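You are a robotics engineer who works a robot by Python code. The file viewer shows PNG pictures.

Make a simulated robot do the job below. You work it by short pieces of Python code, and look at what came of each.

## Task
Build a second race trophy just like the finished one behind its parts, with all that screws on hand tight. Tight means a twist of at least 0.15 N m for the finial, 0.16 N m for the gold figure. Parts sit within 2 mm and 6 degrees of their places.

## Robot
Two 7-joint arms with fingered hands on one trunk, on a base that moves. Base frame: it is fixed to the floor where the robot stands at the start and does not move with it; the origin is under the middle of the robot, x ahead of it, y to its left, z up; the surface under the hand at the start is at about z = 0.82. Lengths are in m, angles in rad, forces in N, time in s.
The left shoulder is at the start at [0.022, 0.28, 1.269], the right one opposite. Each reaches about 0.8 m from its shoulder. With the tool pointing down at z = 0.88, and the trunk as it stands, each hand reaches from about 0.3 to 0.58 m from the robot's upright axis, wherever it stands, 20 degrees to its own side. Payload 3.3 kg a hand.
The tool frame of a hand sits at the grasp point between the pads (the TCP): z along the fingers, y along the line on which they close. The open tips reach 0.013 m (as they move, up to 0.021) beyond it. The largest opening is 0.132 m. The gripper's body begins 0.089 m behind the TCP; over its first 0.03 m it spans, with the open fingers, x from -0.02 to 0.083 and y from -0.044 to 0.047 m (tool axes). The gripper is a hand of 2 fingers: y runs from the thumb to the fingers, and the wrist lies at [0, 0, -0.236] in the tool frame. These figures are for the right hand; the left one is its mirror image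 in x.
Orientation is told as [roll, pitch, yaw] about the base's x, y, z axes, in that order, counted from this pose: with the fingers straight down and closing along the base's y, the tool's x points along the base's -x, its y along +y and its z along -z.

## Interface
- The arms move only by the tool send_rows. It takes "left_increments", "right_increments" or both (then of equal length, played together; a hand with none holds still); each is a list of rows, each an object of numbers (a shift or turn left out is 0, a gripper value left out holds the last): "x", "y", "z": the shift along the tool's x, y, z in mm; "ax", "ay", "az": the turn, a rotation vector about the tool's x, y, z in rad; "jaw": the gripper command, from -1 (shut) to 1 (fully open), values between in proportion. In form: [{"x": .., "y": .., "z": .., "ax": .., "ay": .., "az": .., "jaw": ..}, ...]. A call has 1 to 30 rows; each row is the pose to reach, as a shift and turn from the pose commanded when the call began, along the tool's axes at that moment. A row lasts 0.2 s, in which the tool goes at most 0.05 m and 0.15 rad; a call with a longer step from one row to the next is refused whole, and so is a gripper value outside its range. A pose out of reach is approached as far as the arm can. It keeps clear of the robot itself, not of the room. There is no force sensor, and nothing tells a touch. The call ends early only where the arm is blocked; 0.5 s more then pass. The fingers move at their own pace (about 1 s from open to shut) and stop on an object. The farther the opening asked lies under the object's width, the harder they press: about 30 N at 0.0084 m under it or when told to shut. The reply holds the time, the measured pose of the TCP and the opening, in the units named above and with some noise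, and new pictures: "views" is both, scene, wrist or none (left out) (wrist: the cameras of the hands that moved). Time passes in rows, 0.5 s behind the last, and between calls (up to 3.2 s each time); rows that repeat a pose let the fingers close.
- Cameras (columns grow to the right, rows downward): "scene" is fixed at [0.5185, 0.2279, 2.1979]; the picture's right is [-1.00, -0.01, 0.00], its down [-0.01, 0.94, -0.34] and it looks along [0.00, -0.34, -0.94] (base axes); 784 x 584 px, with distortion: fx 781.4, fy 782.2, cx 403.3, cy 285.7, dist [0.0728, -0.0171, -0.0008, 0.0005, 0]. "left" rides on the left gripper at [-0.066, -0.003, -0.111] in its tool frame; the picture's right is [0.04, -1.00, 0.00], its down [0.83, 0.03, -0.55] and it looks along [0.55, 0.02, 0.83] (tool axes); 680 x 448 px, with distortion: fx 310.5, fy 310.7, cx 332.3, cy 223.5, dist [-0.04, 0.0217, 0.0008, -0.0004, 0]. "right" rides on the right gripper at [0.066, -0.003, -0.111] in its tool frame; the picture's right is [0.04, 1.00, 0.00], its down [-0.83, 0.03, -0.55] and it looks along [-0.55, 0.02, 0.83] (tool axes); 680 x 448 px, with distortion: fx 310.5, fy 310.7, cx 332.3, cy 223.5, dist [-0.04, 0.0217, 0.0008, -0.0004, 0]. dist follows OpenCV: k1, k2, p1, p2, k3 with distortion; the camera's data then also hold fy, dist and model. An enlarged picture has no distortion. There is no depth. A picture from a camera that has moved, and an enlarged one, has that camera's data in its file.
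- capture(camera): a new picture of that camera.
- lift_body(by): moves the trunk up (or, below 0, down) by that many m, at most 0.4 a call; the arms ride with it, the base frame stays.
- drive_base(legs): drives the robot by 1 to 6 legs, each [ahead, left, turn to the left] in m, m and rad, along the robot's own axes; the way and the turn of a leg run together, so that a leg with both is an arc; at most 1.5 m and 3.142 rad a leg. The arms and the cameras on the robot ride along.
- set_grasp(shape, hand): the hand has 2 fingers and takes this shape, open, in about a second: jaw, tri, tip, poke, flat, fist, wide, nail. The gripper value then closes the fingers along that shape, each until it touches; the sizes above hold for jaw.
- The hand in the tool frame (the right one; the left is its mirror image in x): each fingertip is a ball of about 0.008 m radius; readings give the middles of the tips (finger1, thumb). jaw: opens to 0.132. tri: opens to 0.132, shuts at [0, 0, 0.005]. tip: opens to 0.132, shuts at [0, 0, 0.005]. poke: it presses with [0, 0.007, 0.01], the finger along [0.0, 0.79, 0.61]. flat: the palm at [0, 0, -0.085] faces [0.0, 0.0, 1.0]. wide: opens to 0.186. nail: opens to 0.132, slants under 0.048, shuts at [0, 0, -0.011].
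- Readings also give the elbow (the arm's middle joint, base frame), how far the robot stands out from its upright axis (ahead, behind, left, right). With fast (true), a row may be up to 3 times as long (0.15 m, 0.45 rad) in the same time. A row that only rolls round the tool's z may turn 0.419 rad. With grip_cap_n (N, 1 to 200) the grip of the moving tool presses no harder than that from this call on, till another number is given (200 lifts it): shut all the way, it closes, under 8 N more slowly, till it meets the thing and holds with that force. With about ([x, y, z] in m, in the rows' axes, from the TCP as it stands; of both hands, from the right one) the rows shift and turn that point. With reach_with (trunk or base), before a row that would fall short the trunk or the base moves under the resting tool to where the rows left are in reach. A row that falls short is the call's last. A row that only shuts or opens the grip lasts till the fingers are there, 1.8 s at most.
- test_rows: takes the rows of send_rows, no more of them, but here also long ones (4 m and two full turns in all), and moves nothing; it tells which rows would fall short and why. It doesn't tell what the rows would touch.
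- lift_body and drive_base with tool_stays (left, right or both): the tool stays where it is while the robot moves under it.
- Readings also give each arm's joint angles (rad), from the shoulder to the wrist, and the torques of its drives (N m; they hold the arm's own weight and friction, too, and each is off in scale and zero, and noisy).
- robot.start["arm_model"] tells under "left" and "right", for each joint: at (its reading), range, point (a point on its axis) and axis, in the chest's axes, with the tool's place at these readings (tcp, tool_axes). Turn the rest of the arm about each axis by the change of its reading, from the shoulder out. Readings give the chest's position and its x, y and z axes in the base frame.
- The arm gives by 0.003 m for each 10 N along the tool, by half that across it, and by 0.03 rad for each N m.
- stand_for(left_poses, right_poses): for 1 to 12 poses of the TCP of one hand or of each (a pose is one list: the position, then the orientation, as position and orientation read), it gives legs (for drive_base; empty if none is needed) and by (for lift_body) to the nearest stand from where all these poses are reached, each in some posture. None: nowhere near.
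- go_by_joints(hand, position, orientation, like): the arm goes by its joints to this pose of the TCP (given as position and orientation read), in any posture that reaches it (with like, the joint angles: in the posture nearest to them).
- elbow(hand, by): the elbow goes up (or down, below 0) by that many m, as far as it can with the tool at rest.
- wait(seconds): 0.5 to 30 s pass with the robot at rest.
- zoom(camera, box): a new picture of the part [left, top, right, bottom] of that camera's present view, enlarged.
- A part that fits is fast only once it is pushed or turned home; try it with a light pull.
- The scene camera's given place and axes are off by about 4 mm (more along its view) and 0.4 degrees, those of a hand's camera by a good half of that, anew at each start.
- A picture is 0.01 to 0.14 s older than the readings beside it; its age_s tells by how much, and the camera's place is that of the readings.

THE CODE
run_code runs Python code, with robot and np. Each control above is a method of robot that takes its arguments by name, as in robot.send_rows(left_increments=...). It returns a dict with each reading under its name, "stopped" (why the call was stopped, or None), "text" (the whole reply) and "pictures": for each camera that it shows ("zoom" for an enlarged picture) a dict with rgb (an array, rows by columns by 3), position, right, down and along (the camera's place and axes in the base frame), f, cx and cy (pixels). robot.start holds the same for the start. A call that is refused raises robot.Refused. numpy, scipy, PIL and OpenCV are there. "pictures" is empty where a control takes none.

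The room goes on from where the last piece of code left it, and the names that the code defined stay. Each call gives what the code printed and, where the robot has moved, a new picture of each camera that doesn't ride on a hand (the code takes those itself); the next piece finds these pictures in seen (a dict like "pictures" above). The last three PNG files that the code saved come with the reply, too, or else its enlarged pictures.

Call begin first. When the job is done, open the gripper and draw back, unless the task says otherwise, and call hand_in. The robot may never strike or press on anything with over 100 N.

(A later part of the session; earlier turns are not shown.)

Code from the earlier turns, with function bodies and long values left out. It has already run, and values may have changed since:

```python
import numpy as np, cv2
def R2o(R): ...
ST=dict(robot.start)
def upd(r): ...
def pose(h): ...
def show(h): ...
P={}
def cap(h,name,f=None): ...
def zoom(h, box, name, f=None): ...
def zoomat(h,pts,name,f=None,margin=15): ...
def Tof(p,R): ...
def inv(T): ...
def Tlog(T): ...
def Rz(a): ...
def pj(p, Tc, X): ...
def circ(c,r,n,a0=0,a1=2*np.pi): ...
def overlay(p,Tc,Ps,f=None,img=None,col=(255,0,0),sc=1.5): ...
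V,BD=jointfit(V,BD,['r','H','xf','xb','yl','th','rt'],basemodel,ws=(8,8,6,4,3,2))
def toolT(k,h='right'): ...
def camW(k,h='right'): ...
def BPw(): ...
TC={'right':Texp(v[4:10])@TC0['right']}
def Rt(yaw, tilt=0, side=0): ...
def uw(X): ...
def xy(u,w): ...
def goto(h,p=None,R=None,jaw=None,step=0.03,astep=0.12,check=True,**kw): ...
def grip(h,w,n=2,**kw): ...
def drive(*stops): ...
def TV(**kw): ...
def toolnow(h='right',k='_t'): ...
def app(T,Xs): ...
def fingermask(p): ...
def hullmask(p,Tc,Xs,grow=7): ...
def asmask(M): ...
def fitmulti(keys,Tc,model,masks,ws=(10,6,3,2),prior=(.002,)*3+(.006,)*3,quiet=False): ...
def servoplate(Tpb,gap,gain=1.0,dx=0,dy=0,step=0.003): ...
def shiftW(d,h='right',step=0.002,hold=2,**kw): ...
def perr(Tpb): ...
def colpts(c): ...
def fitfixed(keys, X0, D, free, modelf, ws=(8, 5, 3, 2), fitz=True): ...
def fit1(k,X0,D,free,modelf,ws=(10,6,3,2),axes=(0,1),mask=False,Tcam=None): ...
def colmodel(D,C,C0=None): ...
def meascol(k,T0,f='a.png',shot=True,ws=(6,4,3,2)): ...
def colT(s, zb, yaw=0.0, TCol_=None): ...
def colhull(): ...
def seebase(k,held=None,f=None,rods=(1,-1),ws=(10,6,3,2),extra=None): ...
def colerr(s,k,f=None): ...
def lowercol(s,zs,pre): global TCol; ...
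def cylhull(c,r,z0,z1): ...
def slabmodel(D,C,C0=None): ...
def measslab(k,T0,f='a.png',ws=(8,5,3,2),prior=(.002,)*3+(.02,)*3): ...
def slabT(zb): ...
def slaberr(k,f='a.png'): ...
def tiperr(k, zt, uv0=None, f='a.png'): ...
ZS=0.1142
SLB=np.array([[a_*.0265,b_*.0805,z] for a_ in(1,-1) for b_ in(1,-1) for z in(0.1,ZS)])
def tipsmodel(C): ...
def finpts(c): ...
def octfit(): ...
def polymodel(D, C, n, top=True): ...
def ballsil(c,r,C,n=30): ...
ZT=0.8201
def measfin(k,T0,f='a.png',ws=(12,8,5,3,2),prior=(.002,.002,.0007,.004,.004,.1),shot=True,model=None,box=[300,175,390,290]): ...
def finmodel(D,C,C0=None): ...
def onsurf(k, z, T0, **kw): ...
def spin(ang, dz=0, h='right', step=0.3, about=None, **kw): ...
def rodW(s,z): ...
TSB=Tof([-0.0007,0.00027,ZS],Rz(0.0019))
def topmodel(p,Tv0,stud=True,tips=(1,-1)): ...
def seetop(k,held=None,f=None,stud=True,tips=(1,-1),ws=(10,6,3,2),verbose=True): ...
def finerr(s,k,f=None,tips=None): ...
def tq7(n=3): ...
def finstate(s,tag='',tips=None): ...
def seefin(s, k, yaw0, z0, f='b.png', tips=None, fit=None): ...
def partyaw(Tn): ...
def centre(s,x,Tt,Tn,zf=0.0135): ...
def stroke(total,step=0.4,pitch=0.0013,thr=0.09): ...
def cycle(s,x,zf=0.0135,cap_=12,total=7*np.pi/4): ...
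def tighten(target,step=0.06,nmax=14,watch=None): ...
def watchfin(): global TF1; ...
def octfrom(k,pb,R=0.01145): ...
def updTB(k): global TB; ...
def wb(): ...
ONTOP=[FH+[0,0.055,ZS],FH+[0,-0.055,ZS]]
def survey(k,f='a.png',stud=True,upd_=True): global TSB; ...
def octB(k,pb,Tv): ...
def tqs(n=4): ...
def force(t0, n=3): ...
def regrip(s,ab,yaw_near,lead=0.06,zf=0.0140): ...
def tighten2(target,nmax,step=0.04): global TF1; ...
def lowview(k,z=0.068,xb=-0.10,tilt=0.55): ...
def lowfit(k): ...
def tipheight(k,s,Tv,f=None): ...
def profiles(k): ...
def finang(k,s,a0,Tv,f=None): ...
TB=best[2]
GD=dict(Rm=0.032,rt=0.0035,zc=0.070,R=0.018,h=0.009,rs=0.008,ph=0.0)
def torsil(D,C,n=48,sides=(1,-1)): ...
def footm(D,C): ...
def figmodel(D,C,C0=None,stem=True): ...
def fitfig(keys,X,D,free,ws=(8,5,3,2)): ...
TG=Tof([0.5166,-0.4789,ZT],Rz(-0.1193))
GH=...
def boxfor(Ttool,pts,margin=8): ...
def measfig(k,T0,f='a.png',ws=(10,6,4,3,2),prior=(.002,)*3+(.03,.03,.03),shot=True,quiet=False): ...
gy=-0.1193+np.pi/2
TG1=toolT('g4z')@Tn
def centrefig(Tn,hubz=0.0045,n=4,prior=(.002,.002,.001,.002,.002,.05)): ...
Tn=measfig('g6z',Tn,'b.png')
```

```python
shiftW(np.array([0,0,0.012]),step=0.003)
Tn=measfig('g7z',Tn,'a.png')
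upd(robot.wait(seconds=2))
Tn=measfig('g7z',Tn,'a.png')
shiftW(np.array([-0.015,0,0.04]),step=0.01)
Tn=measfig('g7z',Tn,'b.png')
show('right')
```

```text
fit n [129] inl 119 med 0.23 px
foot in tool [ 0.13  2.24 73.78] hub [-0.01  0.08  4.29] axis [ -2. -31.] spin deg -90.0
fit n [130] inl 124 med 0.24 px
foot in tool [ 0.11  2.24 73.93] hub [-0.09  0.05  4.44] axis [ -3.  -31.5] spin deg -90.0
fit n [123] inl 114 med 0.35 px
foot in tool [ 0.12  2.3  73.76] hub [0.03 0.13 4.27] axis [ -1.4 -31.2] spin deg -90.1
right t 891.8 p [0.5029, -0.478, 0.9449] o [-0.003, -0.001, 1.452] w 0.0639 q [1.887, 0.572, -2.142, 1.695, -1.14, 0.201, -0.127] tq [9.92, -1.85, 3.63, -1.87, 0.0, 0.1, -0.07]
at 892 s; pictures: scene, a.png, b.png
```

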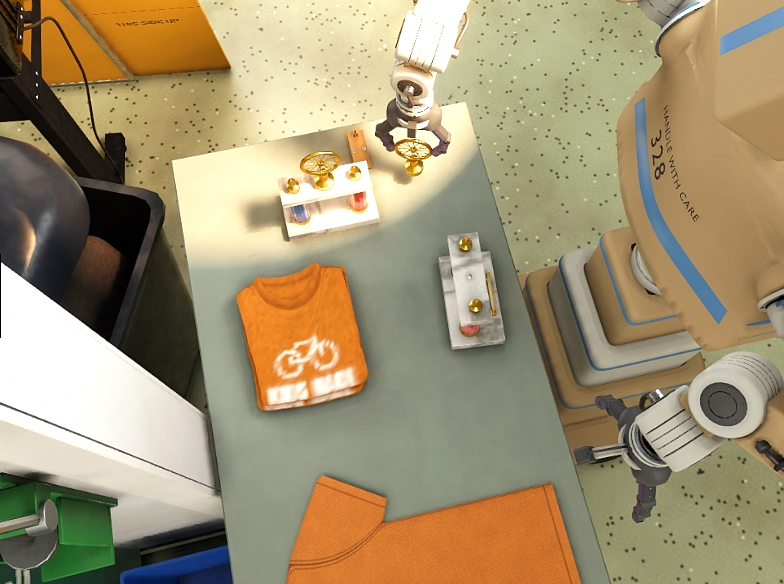

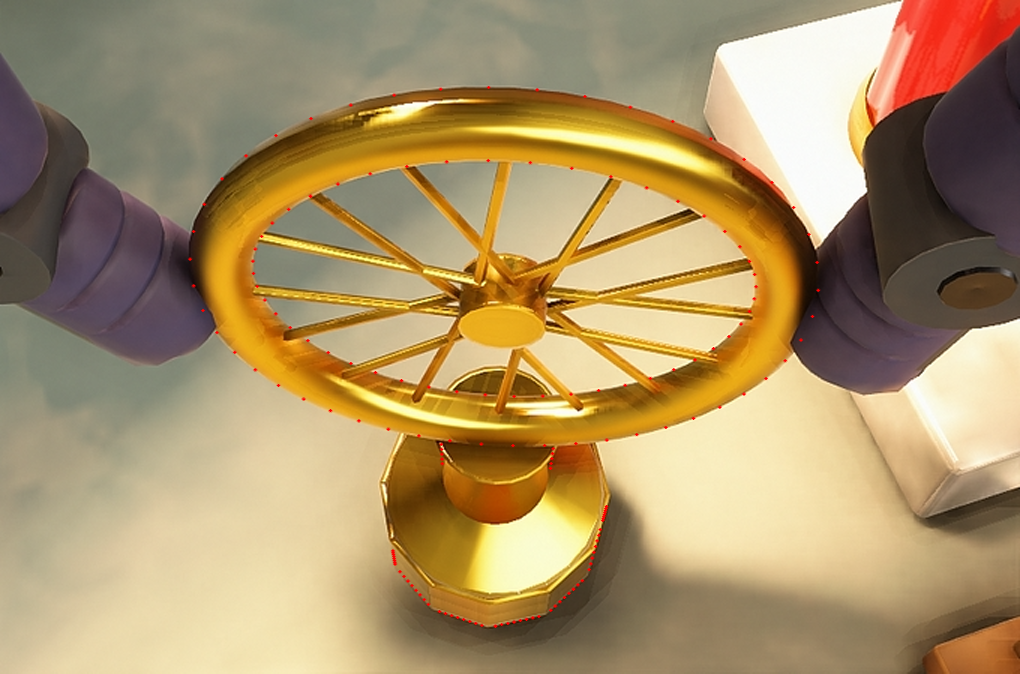

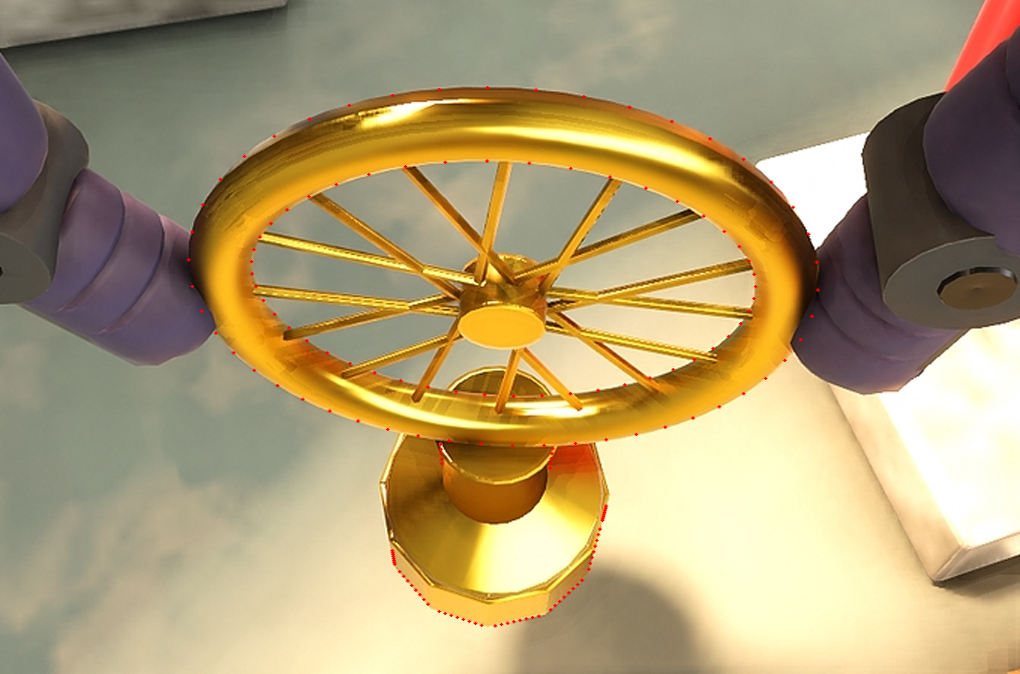

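```python
TGH=Tn
p,R=pose('right')
goto('right',np.array([*xy(0.335,-0.57)[:2],1.0]),R,step=0.015)
goto('right',np.array([*xy(0.335,-0.54)[:2],1.105]),R,step=0.015)
TGH=measfig('g8z',TGH,None)
drive((-0.053,-0.084,0.23))
TGH=measfig('g8z',TGH,'b.png')
cap('right','g8','c.png');show('right');print(uw(pose('right')[0]),uw(TB[:3,3]))
```

```text
fit n [135] inl 120 med 0.34 px
foot in tool [ 0.1   2.64 73.62] hub [0.1  0.13 4.15] axis [  0.1 -36.1] spin deg -89.8
robot -0.0334 -0.0945 0.231 uw [-0.0541 -0.0844] chest [-0.0273, -0.0937, 1.2673] out [0.438, 0.306, 0.557, 0.474]
fit n [126] inl 112 med 0.35 px
foot in tool [-0.01  2.82 73.82] hub [-0.11  0.09  4.35] axis [ -1.4 -39.2] spin deg -90.1
right t 897.5 p [0.3803, -0.2514, 1.1065] o [0.002, 0.0, 1.452] w 0.0638 q [2.318, 0.534, -2.053, 1.918, -1.286, 0.557, 0.089] tq [8.72, -2.24, 3.45, -3.26, 0.03, -0.01, -0.07]
[ 0.313  -0.3315] [ 0.3459 -0.3142]
at 898 s; pictures: scene, b.png, c.png
```

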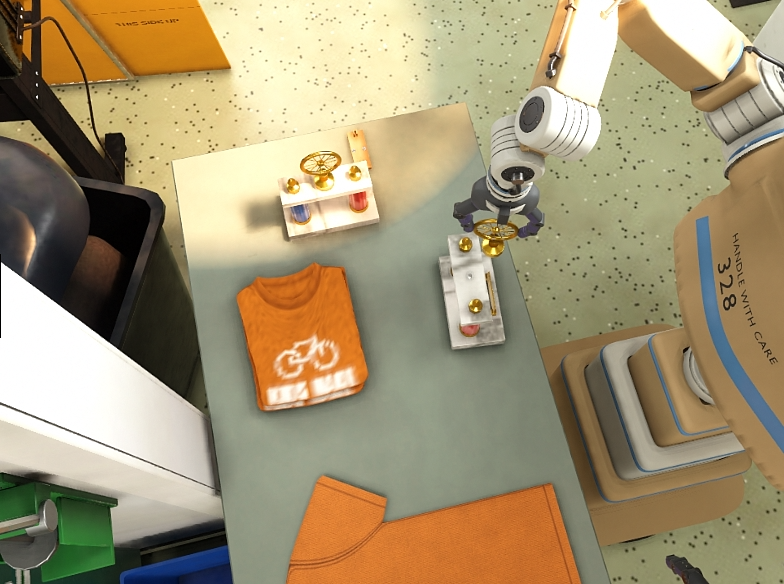

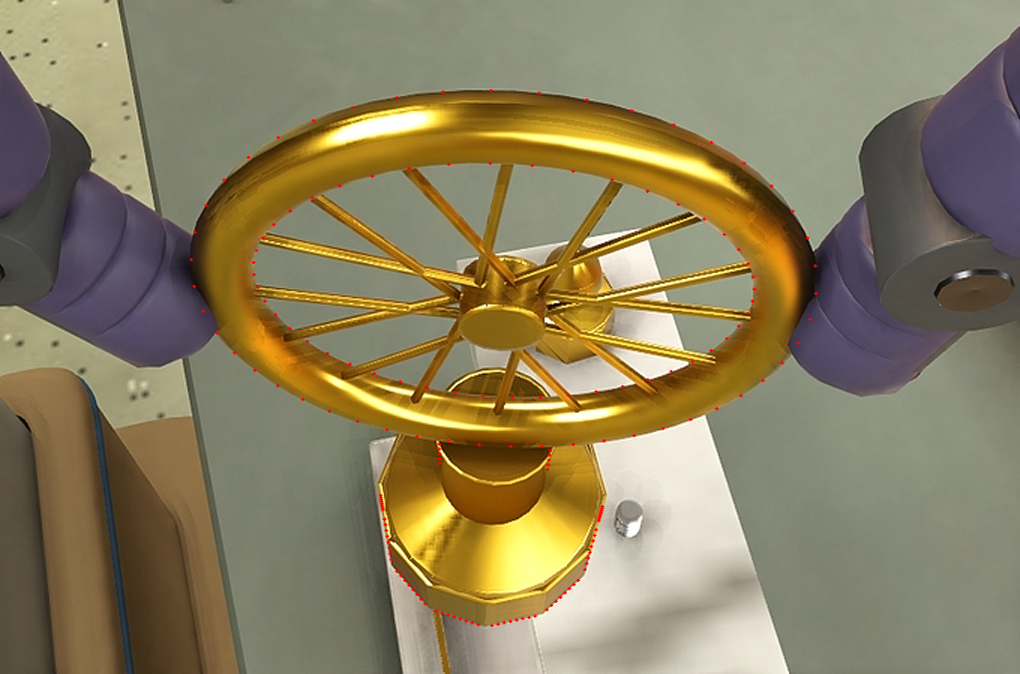

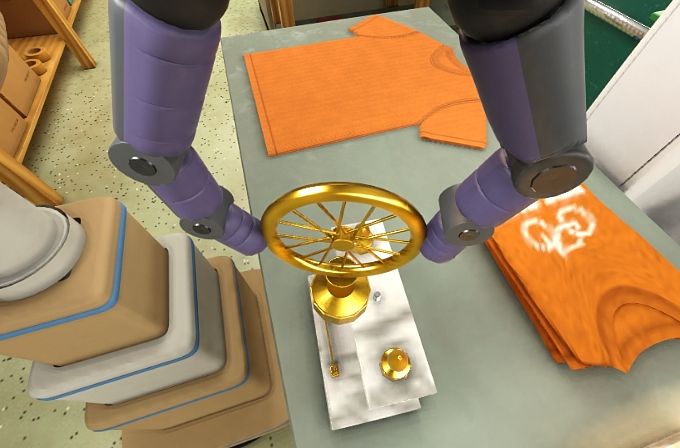

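```python
by=np.arctan2(TB[1,0],TB[0,0])
def toolfor(pb,yaw):
    # tool pose that stands the figure upright with its foot at pb (trophy frame), hand yaw about `yaw`
    return Tof(app(TB,pb)[0],Rz(yaw-np.pi/2+np.pi))@inv(TGH)
# which way does the figure's x point for a given hand yaw?
Tw=toolnow()@TGH;print('fig yaw',np.arctan2(Tw[1,0],Tw[0,0]),'hand',ST['right_orientation'][2])
def toolfor(pb,yaw): return Tof(app(TB,pb)[0],Rz(yaw-np.pi/2))@inv(TGH)
Tg=toolfor([0.035,0,ZS+0.06],by);print(Tg[:3,3],R2o(Tg[:3,:3]))
goto('right',Tg[:3,3],Tg[:3,:3],step=0.015,astep=0.1)
TGH=measfig('g8z',TGH,None)
WH=np.array([[.036*np.cos(a_),dy,.0695+.036*np.sin(a_)] for a_ in np.arange(16)*np.pi/8 for dy in(-.004,.004)])
FT=np.vstack([cylhull([0,0],.0185,0,.012),cylhull([0,0],.009,0.02,.035)])
def seetop2(k,Tfig,f=None,stud=True,ws=(10,6,3,2),verbose=True):
    p=zoomat('right',BPw()+list(app(TB,SLB)),k,margin=6);Tv0=inv(TB)@camW(k);m=fingermask(p).copy()
    for H_ in(WH,FT): m|=hullmask(p,TC['right'],app(Tfig,H_),9)
    for H_ in ONTOP: m|=hullmask(p,Tv0,H_,9)
    mod=topmodel(p,Tv0,stud,())
    Tv=fitmulti([k],Tv0,mod,{k:m},ws=ws,prior=(.002,)*3+(.004,)*3,quiet=not verbose);V[k]=Tv
    if verbose: print('   base shift',(Tlog(inv(TB)@camW(k)@inv(Tv))*1000).round(1))
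    if f:
        Ps=mod(Tv[:3,3],0)[0];overlay(p,Tv,Ps[asmask(m)(pj(p,Tv,Ps))],f)
    return Tv@inv(TC['right'])
print([(h_.min(0).round(3),h_.max(0).round(3)) for h_ in ONTOP])
Tt=seetop2('g9z',TGH,'a.png')
Tf=inv(TSB)@Tt@TGH;print('foot rel stud',(Tf[:3,3]*1000).round(2),'axis',(Tf[:2,2]*1000).round(1))
zoomat('right',app(TB@TSB,cylhull([0,0],.012,0,.012)),'g9s',None,4)
Tv=inv(TSB)@V['g9z'];overlay(P['g9s'],Tv,np.vstack([circ([0,0,.011],.0019,16)[0],circ([0,0,0],.003,16)[0]]),'b.png')
show('right')
```

```text
fig yaw -0.11723195173774234 hand 1.452
[ 0.443  -0.2225  1.091 ] [-0.0392 -0.0014  0.1265]
fit n [131] inl 116 med 0.33 px
foot in tool [ 0.04  2.99 74.12] hub [-0.33  0.09  4.66] axis [ -5.3 -41.7] spin deg -90.0
[(array([-0.012,  0.043,  0.114]), array([0.012, 0.067, 0.147])), (array([-0.012, -0.067,  0.114]), array([ 0.012, -0.043,  0.147]))]
fit n [157] inl 150 med 0.09 px
   base shift [-0.3 -0.4  0.1 -0.4 -3.8  0.7]
foot rel stud [35.5  -0.55 59.46] axis [ 3.5 -1.4]
right t 900.9 p [0.4432, -0.2232, 1.0913] o [-0.041, -0.005, 0.123] w 0.0638 q [2.229, 0.307, -2.182, 1.534, -1.251, 0.604, 1.232] tq [10.22, 0.57, 3.39, -2.9, 0.06, -0.12, -0.08]
at 901 s; pictures: scene, a.png, b.png
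```

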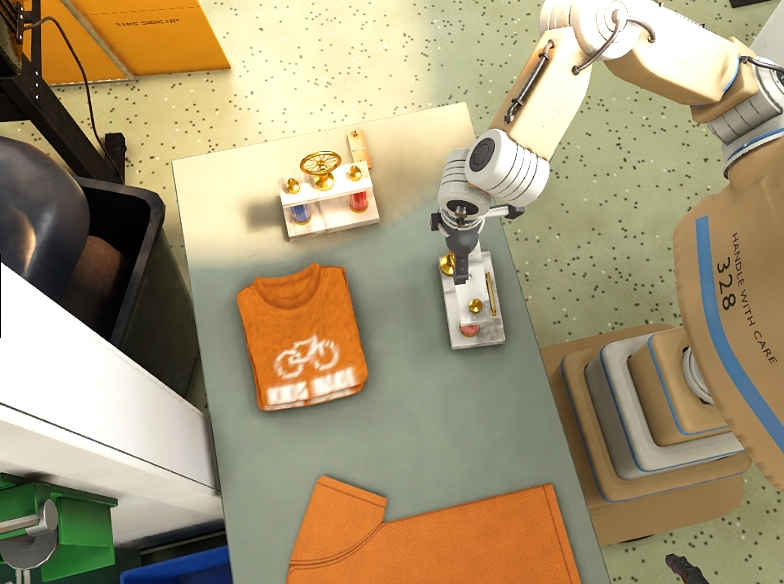

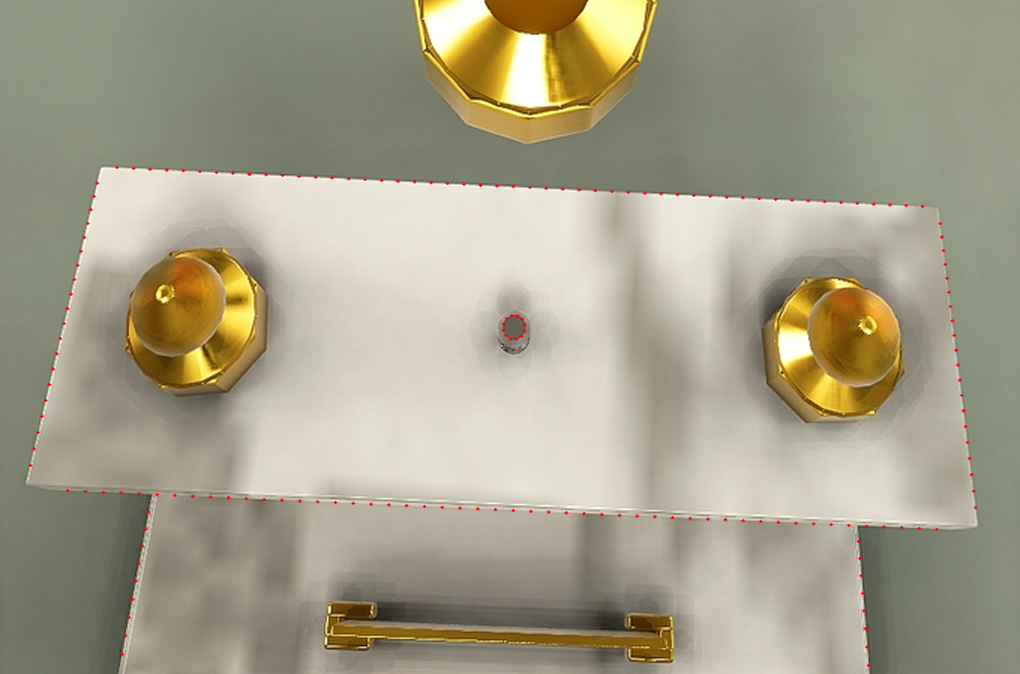

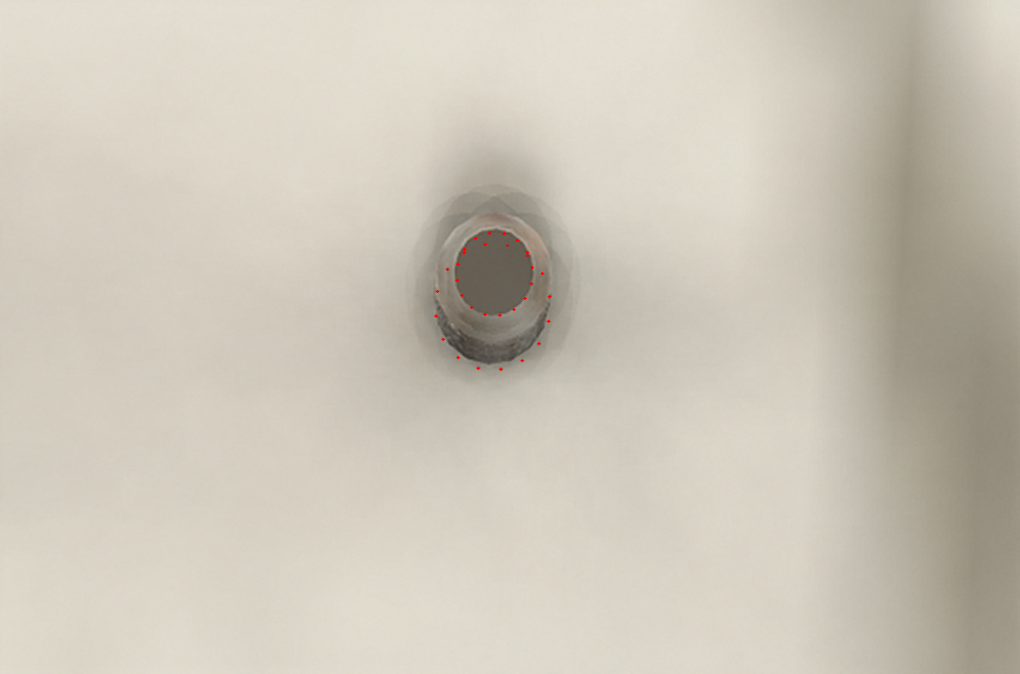

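```python
def figerr(f='a.png',f2=None,verbose=True):
    global TGH
    TGH=measfig('g8z',TGH,f2,quiet=not verbose)
    Tt=seetop2('g9z',TGH,f,stud=False,verbose=verbose)
    Tf=inv(TSB)@Tt@TGH;print('>> foot rel stud',(Tf[:3,3]*1000).round(2),'axis',(Tf[:2,2]*1000).round(1),'wheel yaw %.1f'%np.degrees(np.arctan2(Tf[1,0],Tf[0,0])),'in tool',(TGH[:3,3]*1000).round(1))
    return Tf
Tg=toolfor([TSB[0,3],TSB[1,3],ZS+0.035],by);goto('right',Tg[:3,3],Tg[:3,:3],step=0.01)
Tf=figerr()
Tg=toolfor([TSB[0,3],TSB[1,3],ZS+0.017],by);goto('right',Tg[:3,3],Tg[:3,:3],step=0.006)
Tf=figerr()
for i in range(4):
    d=np.array([0,0,0.015])-Tf[:3,3]
    if np.hypot(*d[:2])<0.0003 and abs(d[2])<0.001: break
    shiftW(TB[:3,:3]@d*0.8);Tf=figerr(f2='b.png')
show('right')
```

```text
fit n [131] inl 104 med 0.26 px
foot in tool [ 0.07  3.09 73.91] hub [-0.21  0.18  4.45] axis [ -4.  -41.8] spin deg -89.9
fit n [172] inl 172 med 0.11 px
   base shift [-1.3 -0.  -0.1 -0.2  2.4  1.9]
>> foot rel stud [-1.13  0.57 33.05] axis [ 1.5 -1.9] wheel yaw -89.6 in tool [ 0.1  3.1 73.9]
fit n [127] inl 86 med 0.45 px
foot in tool [-0.13  3.07 73.82] hub [-0.19  0.15  4.36] axis [ -0.9 -42. ] spin deg -90.0
fit n [161] inl 161 med 0.10 px
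   base shift [-0.2 -1.3 -0.2 -1.1  2.5  0.9]
>> foot rel stud [ 1.57  0.48 17.5 ] axis [-8.4 -0.9] wheel yaw -90.0 in tool [-0.1  3.1 73.8]
fit n [119] inl 94 med 0.32 px
foot in tool [-0.13  2.94 73.81] hub [-0.19  0.16  4.35] axis [ -0.8 -40.1] spin deg -89.9
fit n [155] inl 154 med 0.10 px
   base shift [-0.9 -0.5 -0.1 -0.8  2.5  0.9]
>> foot rel stud [ 0.97 -0.22 15.9 ] axis [-8.7  1.2] wheel yaw -90.1 in tool [-0.1  2.9 73.8]
fit n [122] inl 97 med 0.25 px
foot in tool [-0.07  2.91 73.79] hub [-0.17  0.16  4.33] axis [ -1.5 -39.6] spin deg -89.9
fit n [148] inl 148 med 0.08 px
   base shift [-0.3 -1.  -0.1 -1.2  2.1  0.5]
>> foot rel stud [-0.66 -0.17 15.04] axis [-7.9  1.7] wheel yaw -90.1 in tool [-0.1  2.9 73.8]
fit n [125] inl 91 med 0.34 px
foot in tool [-0.13  2.92 73.77] hub [-0.16  0.16  4.3 ] axis [ -0.5 -39.7] spin deg -90.0
fit n [161] inl 161 med 0.09 px
   base shift [-0.7 -0.3 -0.2 -0.4  2.2  1.4]
>> foot rel stud [ 0.57 -0.34 14.83] axis [-8.7  1.6] wheel yaw -90.1 in tool [-0.1  2.9 73.8]
fit n [124] inl 93 med 0.35 px
foot in tool [-0.15  2.92 73.83] hub [-0.21  0.17  4.37] axis [ -0.8 -39.5] spin deg -89.9
fit n [139] inl 139 med 0.12 px
   base shift [-0.8  0.1 -0.1 -0.8  2.   0.3]
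>> foot rel stud [-0.25  0.86 14.56] axis [-8.5  1.6] wheel yaw -90.1 in tool [-0.2  2.9 73.8]
right t 906.9 p [0.4078, -0.2251, 1.0456] o [-0.042, -0.007, 0.125] w 0.0638 q [2.15, 0.393, -2.114, 1.777, -1.21, 0.433, 1.419] tq [9.76, -0.44, 3.39, -2.54, -0.02, 0.05, -0.04]
at 907 s; pictures: scene, b.png, a.png
```

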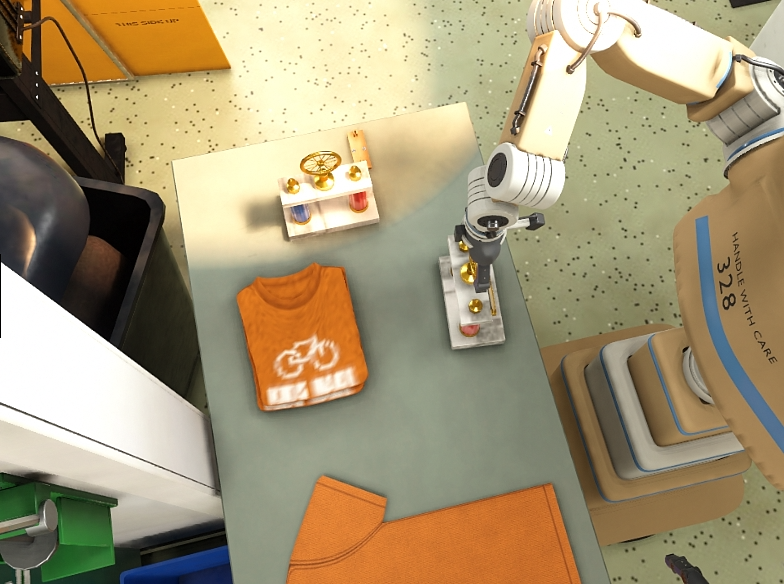

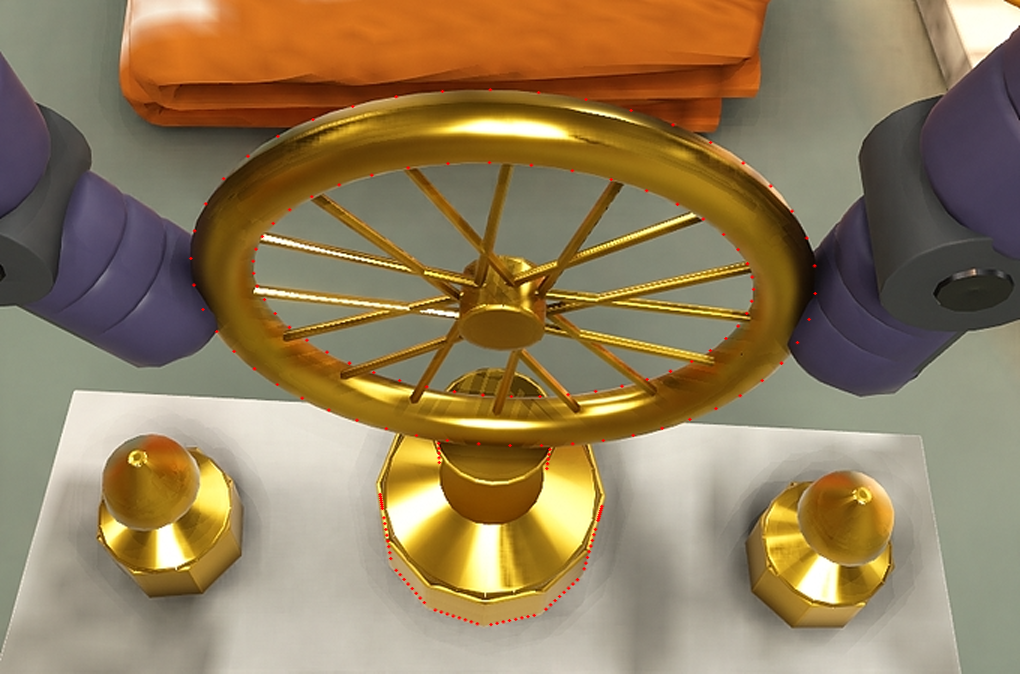

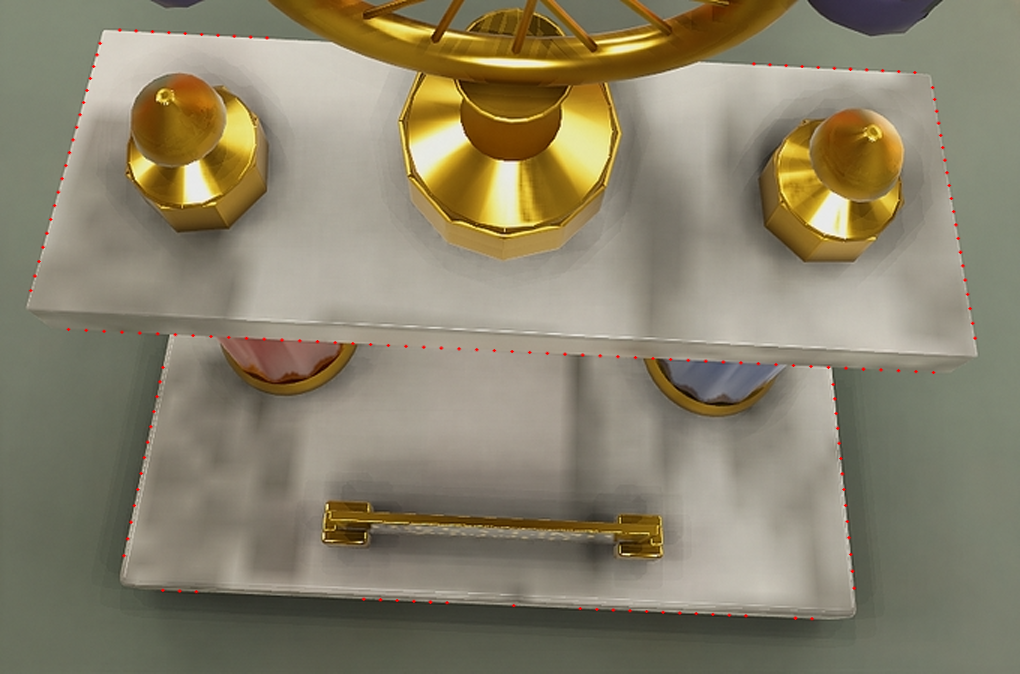

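```python
t0=tqs(5)
for zt in(0.012,0.010,0.008,0.0065):
    d=np.array([0,0,zt])-Tf[:3,3];d[:2]*=0.6
    shiftW(TB[:3,:3]@d,step=0.001);Tf=figerr(verbose=False,f2='b.png');F,tz=force(t0,3);print('   F',F.round(1),'tz %.3f'%tz)
    if Tf[2,3]>zt+0.0015 or abs(TGH[0,3])>0.0015: break
show('right')
```

```text
>> foot rel stud [-0.3  -0.33 10.77] axis [-3.8  0.3] wheel yaw -90.1 in tool [ 0.1  3.  74. ]
   F [-0.  -0.   0.3] tz 0.002
>> foot rel stud [-0.23 -0.27 10.83] axis [-4.1  0.4] wheel yaw -90.1 in tool [ 0.1  3.  74. ]
   F [-0.1 -0.  -0. ] tz 0.012
>> foot rel stud [-0.41  0.62  7.72] axis [-10.4  -6.5] wheel yaw -90.1 in tool [-0.3  3.9 73.9]
   F [-0.2  0.2  0.2] tz 0.002
>> foot rel stud [-0.4   0.67  7.53] axis [  4.8 -15.2] wheel yaw -90.1 in tool [ 0.7  4.5 73.8]
   F [-0.2  0.6  0.3] tz 0.005
right t 916.7 p [0.4087, -0.2263, 1.0386] o [-0.045, -0.007, 0.126] w 0.0579 q [2.135, 0.394, -2.119, 1.777, -1.203, 0.415, 1.417] tq [10.01, -0.63, 3.77, -2.41, 0.14, 0.07, -0.05]
at 917 s; pictures: scene, b.png, a.png
```

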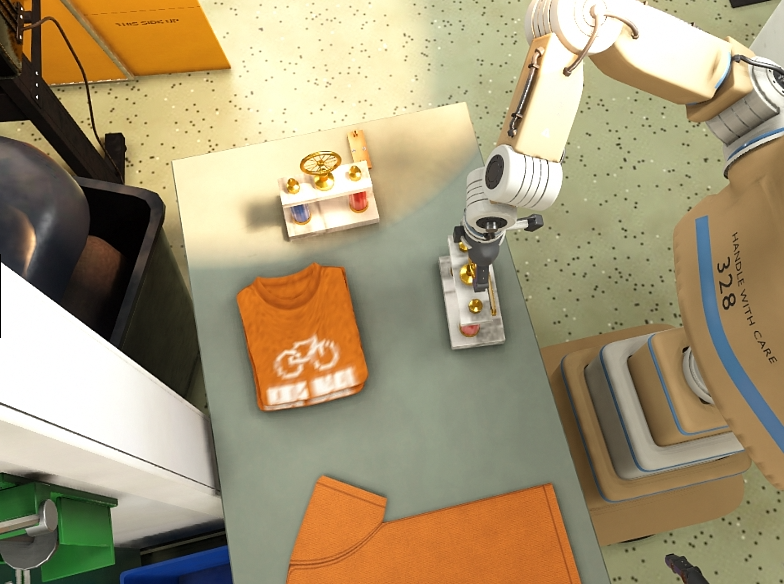

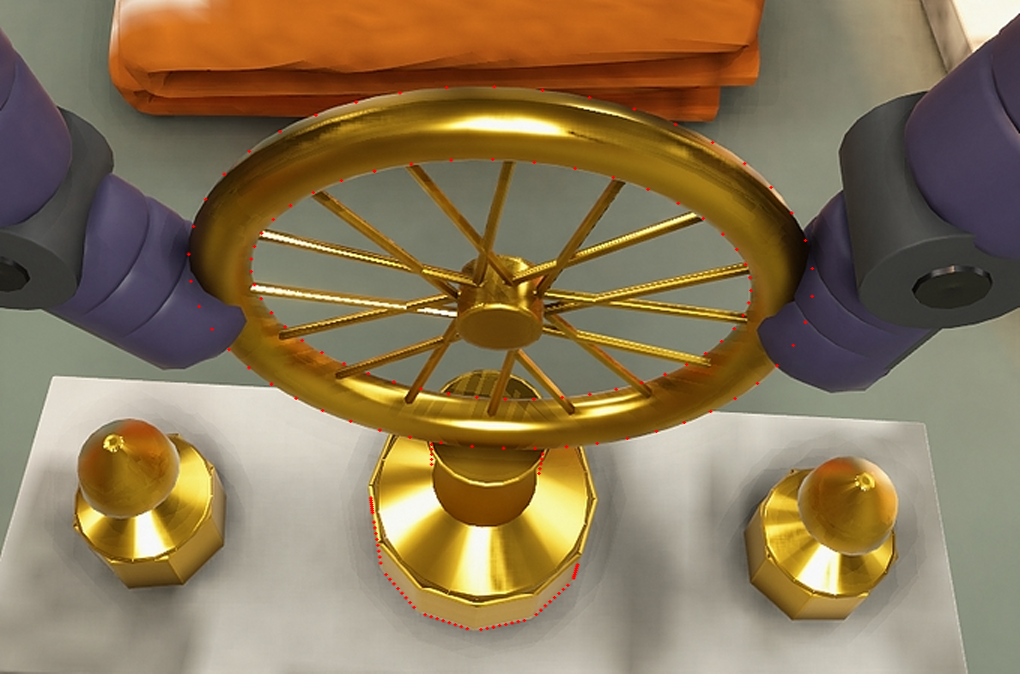

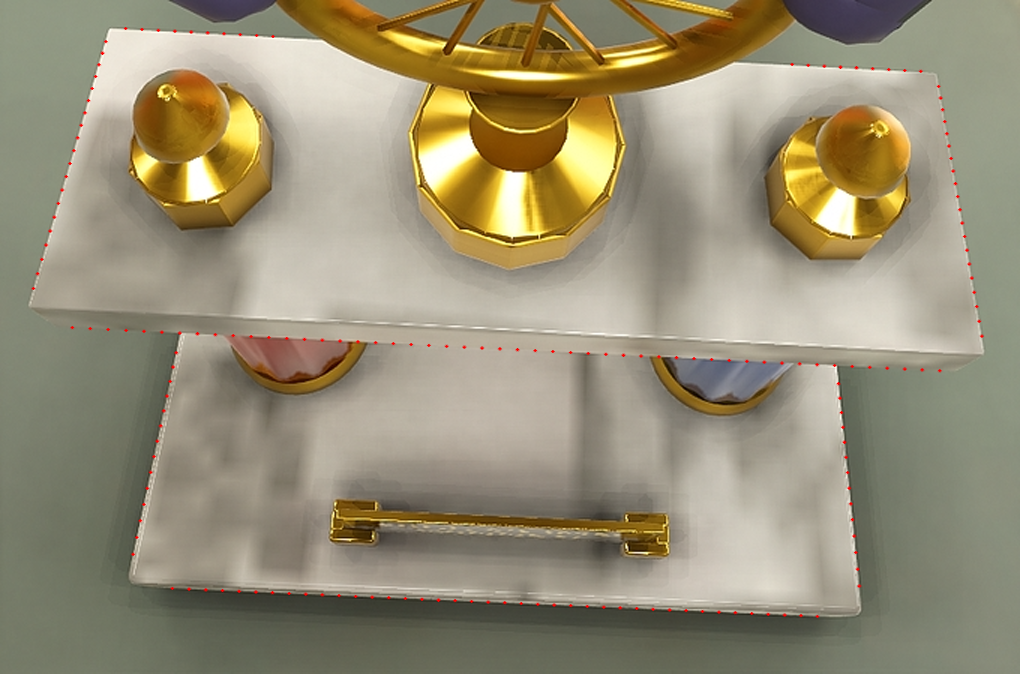

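```python
for i in range(4):
    hub=app(Tf,[0,0,GD['zc']])[0];d=np.array([-hub[0]*0.6,-hub[1]*0.6,-0.001])
    shiftW(TB[:3,:3]@d,step=0.001);Tf=figerr(verbose=False,f2='b.png');F,tz=force(t0,3);print('   F',F.round(1),'tz %.3f'%tz,'w',ST['right_gripper_width'],'z',ST['right_position'][2])
    if F[2]<-2 or abs(TGH[0,3])>0.002 or TGH[2,3]<0.073: break
show('right')
```

```text
>> foot rel stud [-0.39  0.35  5.69] axis [-4.9 -9.1] wheel yaw -90.1 in tool [ 0.1  4.  73.9]
   F [-0.5  1.3  0.7] tz -0.001 w 0.0579 z 1.0361
>> foot rel stud [-0.33 -0.06  4.17] axis [-0.6 -1.4] wheel yaw -90.1 in tool [ 0.6  3.6 74. ]
   F [ 2.7  1.7 -0. ] tz -0.005 w 0.0579 z 1.0361
>> foot rel stud [-0.35 -0.21  4.11] axis [0.2 0.9] wheel yaw -90.1 in tool [ 0.6  3.5 74. ]
   F [ 2.8  1.7 -0.1] tz -0.015 w 0.0579 z 1.0361
>> foot rel stud [-0.38 -0.09  4.21] axis [-0.1 -1.6] wheel yaw -90.2 in tool [ 0.8  3.6 73.5]
   F [ 4.3  2.3 -3.3] tz -0.009 w 0.0579 z 1.0356
right t 924.3 p [0.4091, -0.2274, 1.0356] o [-0.05, -0.005, 0.124] w 0.0579 q [2.122, 0.386, -2.122, 1.765, -1.201, 0.41, 1.415] tq [9.54, -0.69, 3.88, -3.09, 0.73, -1.04, -0.04]
at 924 s; pictures: scene, b.png, a.png
```

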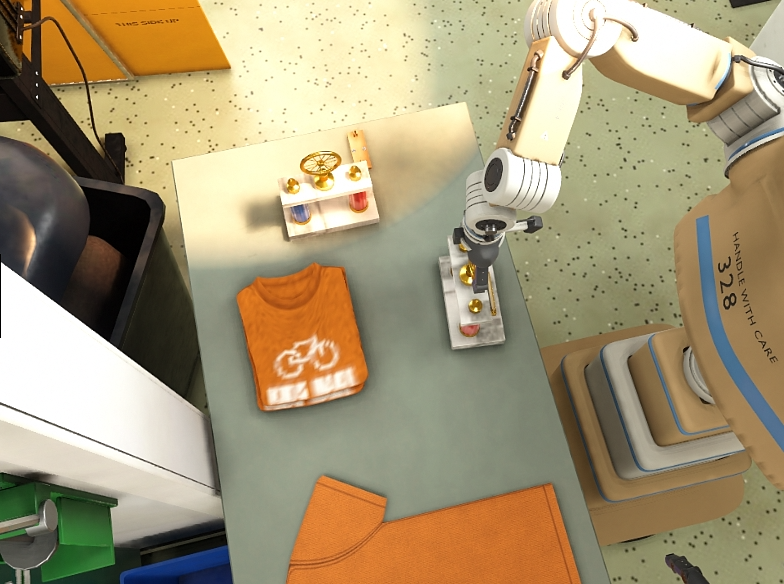

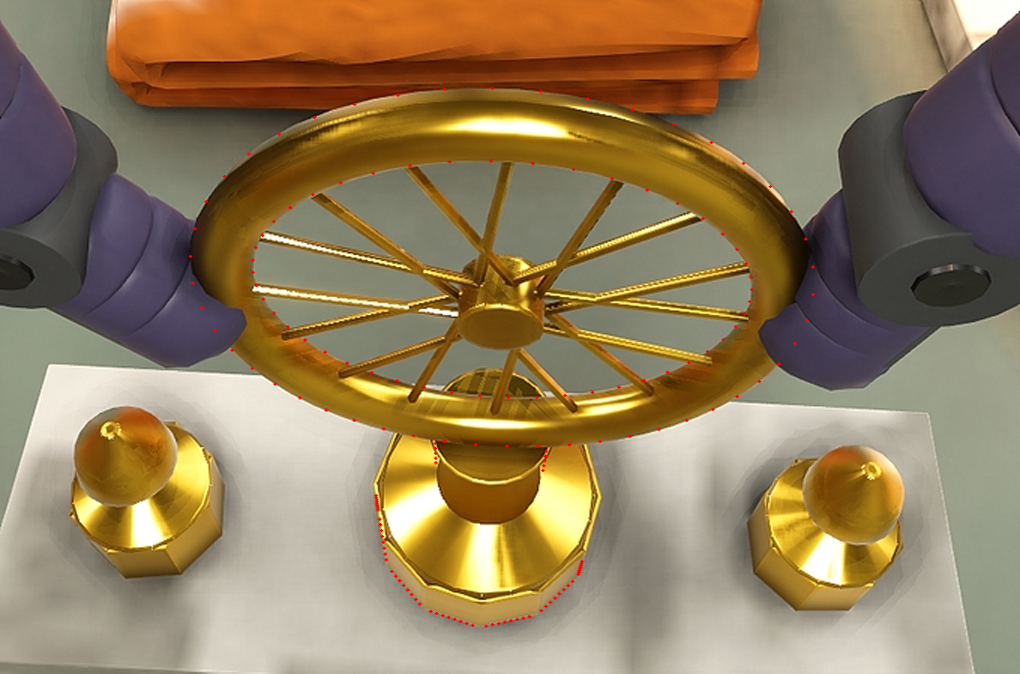

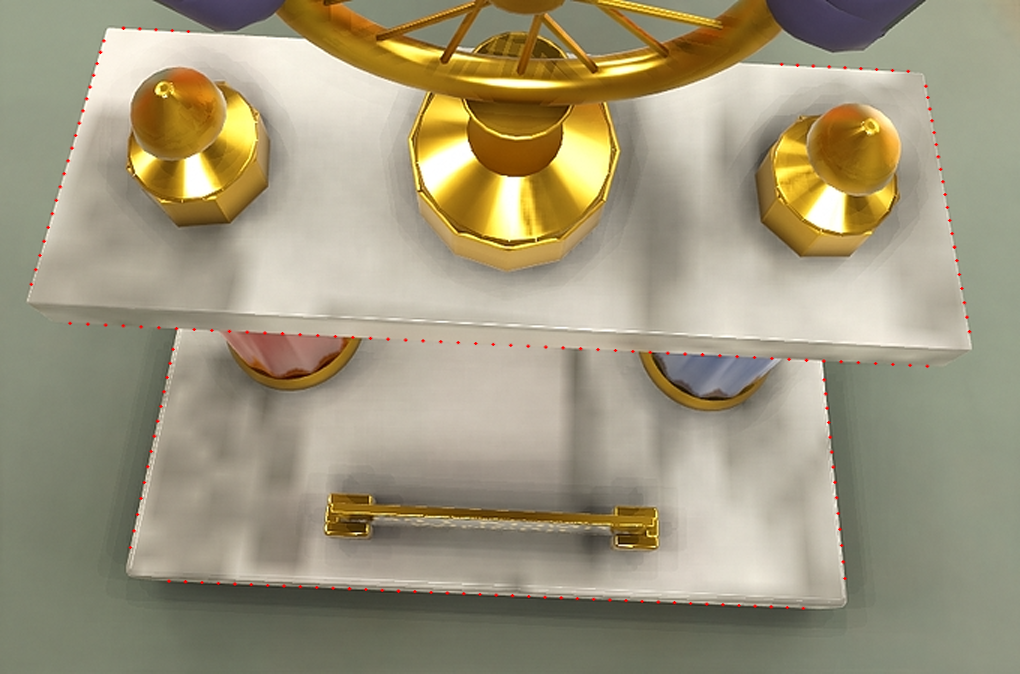

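```python
shiftW(np.array([-0.0007,-0.0004,0.0005]),step=0.001);F,tz=force(t0,3);print('   F',F.round(1),'tz %.3f'%tz)
grip('right',0.074);
TGH=measfig('g8z',TGH,'b.png');Tt=seetop2('g9z',TGH,'a.png',stud=False);Tf=inv(TSB)@Tt@TGH;print((Tf[:3,3]*1000).round(2),(Tf[:2,2]*1000).round(1))
F,tz=force(t0,3);print('   F',F.round(1),'tz %.3f'%tz)
show('right')
```

```text
F [ 2.8  2.2 -1.4] tz 0.005
grip 0.0764 [[0.0004, 0.0449, 0.006], [0.0005, -0.0464, 0.0051]]
fit n [123] inl 101 med 0.35 px
foot in tool [ 0.94  2.69 72.74] hub [ 0.41 -0.12  3.28] axis [ -7.7 -40.4] spin deg -89.8
fit n [151] inl 149 med 0.08 px
   base shift [-1.3 -0.4  0.3 -2.1  2.6  1.5]
[-0.33 -0.18  4.19] [-1.8  0.2]
   F [-0.1  0.   0. ] tz 0.009
right t 928.5 p [0.4086, -0.2269, 1.0348] o [-0.043, -0.007, 0.126] w 0.0759 q [2.122, 0.394, -2.119, 1.775, -1.197, 0.405, 1.419] tq [9.87, -0.65, 3.55, -2.43, -0.02, 0.0, -0.04]
at 928 s; pictures: scene, b.png, a.png
```

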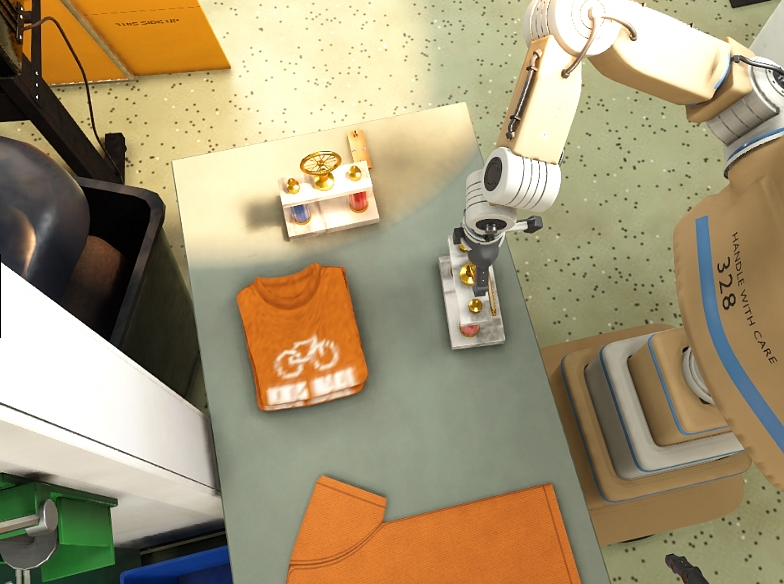

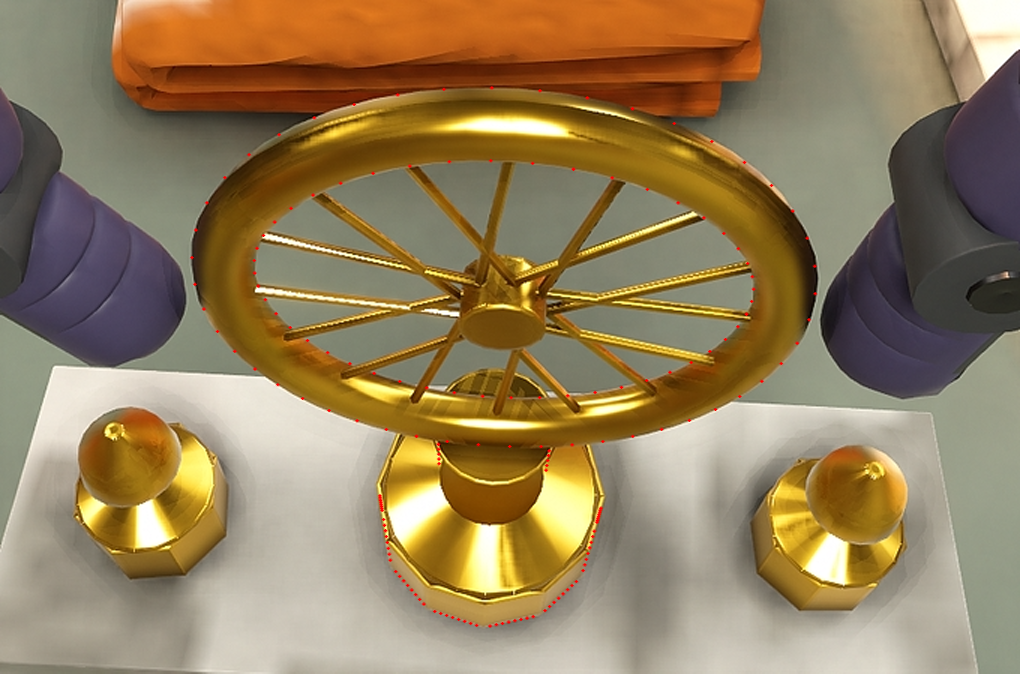

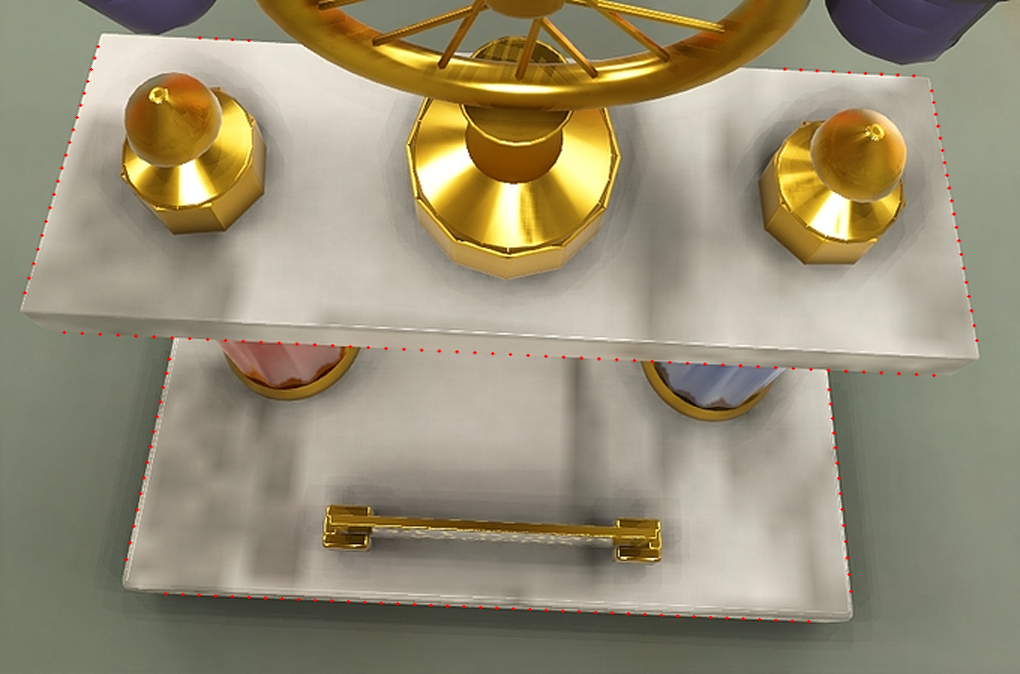

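```python
def state(f='a.png',f2='b.png'):
    global TGH
    TGH=measfig('g8z',TGH,f2,quiet=True,prior=(.002,.002,.002,.004,.004,.05));Tt=seetop2('g9z',TGH,f,stud=False,verbose=False);Tf=inv(TSB)@Tt@TGH
    print('>> foot rel stud',(Tf[:3,3]*1000).round(2),'axis',(Tf[:2,2]*1000).round(1),'wheel yaw %.1f'%np.degrees(np.arctan2(Tf[1,0],Tf[0,0])),'base shift',(Tlog(inv(TB)@camW('g9z')@inv(V['g9z']))*1000).round(1));return Tf
def align(hubz=0.005,n=4,tol=0.0005,lead=0.0):
    global TGH
    pr=(.002,.002,.002,.004,.004,.08)
    TGH=measfig('g8z',TGH,'b.png',quiet=True,prior=pr,ws=(14,10,6,4,3,2))
    sp=np.arctan2(TGH[1,0],TGH[0,0])+np.pi/2-lead
    if abs(sp)>0.012:
        spin(sp);TGH=Tof([0,0,0],Rz(-sp))@TGH;TGH=measfig('g8z',TGH,'b.png',quiet=True,prior=pr)
    for i in range(n):
        d=app(TGH,[0,0,GD['zc']])[0]-[0,0,hubz]
        if np.hypot(*d[:2])<tol and abs(d[2])<0.001: break
        d*=0.7;shiftW(pose('right')[1]@d);TGH=TGH.copy();TGH[:3,3]-=d;TGH=measfig('g8z',TGH,'b.png',quiet=True,prior=pr)
    print('hub in tool',(app(TGH,[0,0,GD['zc']])[0]*1000).round(2),'axis',(TGH[:2,2]*1000).round(1),'spin %.1f'%np.degrees(np.arctan2(TGH[1,0],TGH[0,0])),'q7',ST['right_joint angles'][6])
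TGN=Tof([0,0,0.0745],np.array([[0,-1,0],[-1,0,0],[0,0,-1.]]));print(TGH[:3,:3].round(2))
grip('right',0.086)
hubW=app(toolnow()@TGH,[0,0,GD['zc']])[0]
goto('right',hubW+[0,0,0.005],Rt(by))
TGH=TGN.copy();align()
spin(-np.pi,step=0.35)
TGH=TGN.copy();align()
cap('right','g10','c.png');show('right')
```

```text
[[ 0.   -1.   -0.01]
 [-1.   -0.   -0.04]
 [ 0.04  0.01 -1.  ]]
grip 0.085 [[-0.0005, 0.0504, 0.0065], [0.0, -0.0526, 0.0047]]
hub in tool [-0.11  0.17  4.59] axis [-3.7 -0.6] spin -89.9 q7 1.405
hub in tool [0.05 0.25 4.57] axis [31.3 -7.2] spin -90.2 q7 -1.705
right t 933.5 p [0.4076, -0.2261, 1.037] o [0.001, 0.0, -3.015] w 0.085 q [2.182, 0.407, -2.213, 1.805, -1.075, 0.442, -1.705] tq [9.84, -0.48, 3.38, -2.35, 0.05, -0.07, -0.01]
at 934 s; pictures: scene, b.png, c.png
```

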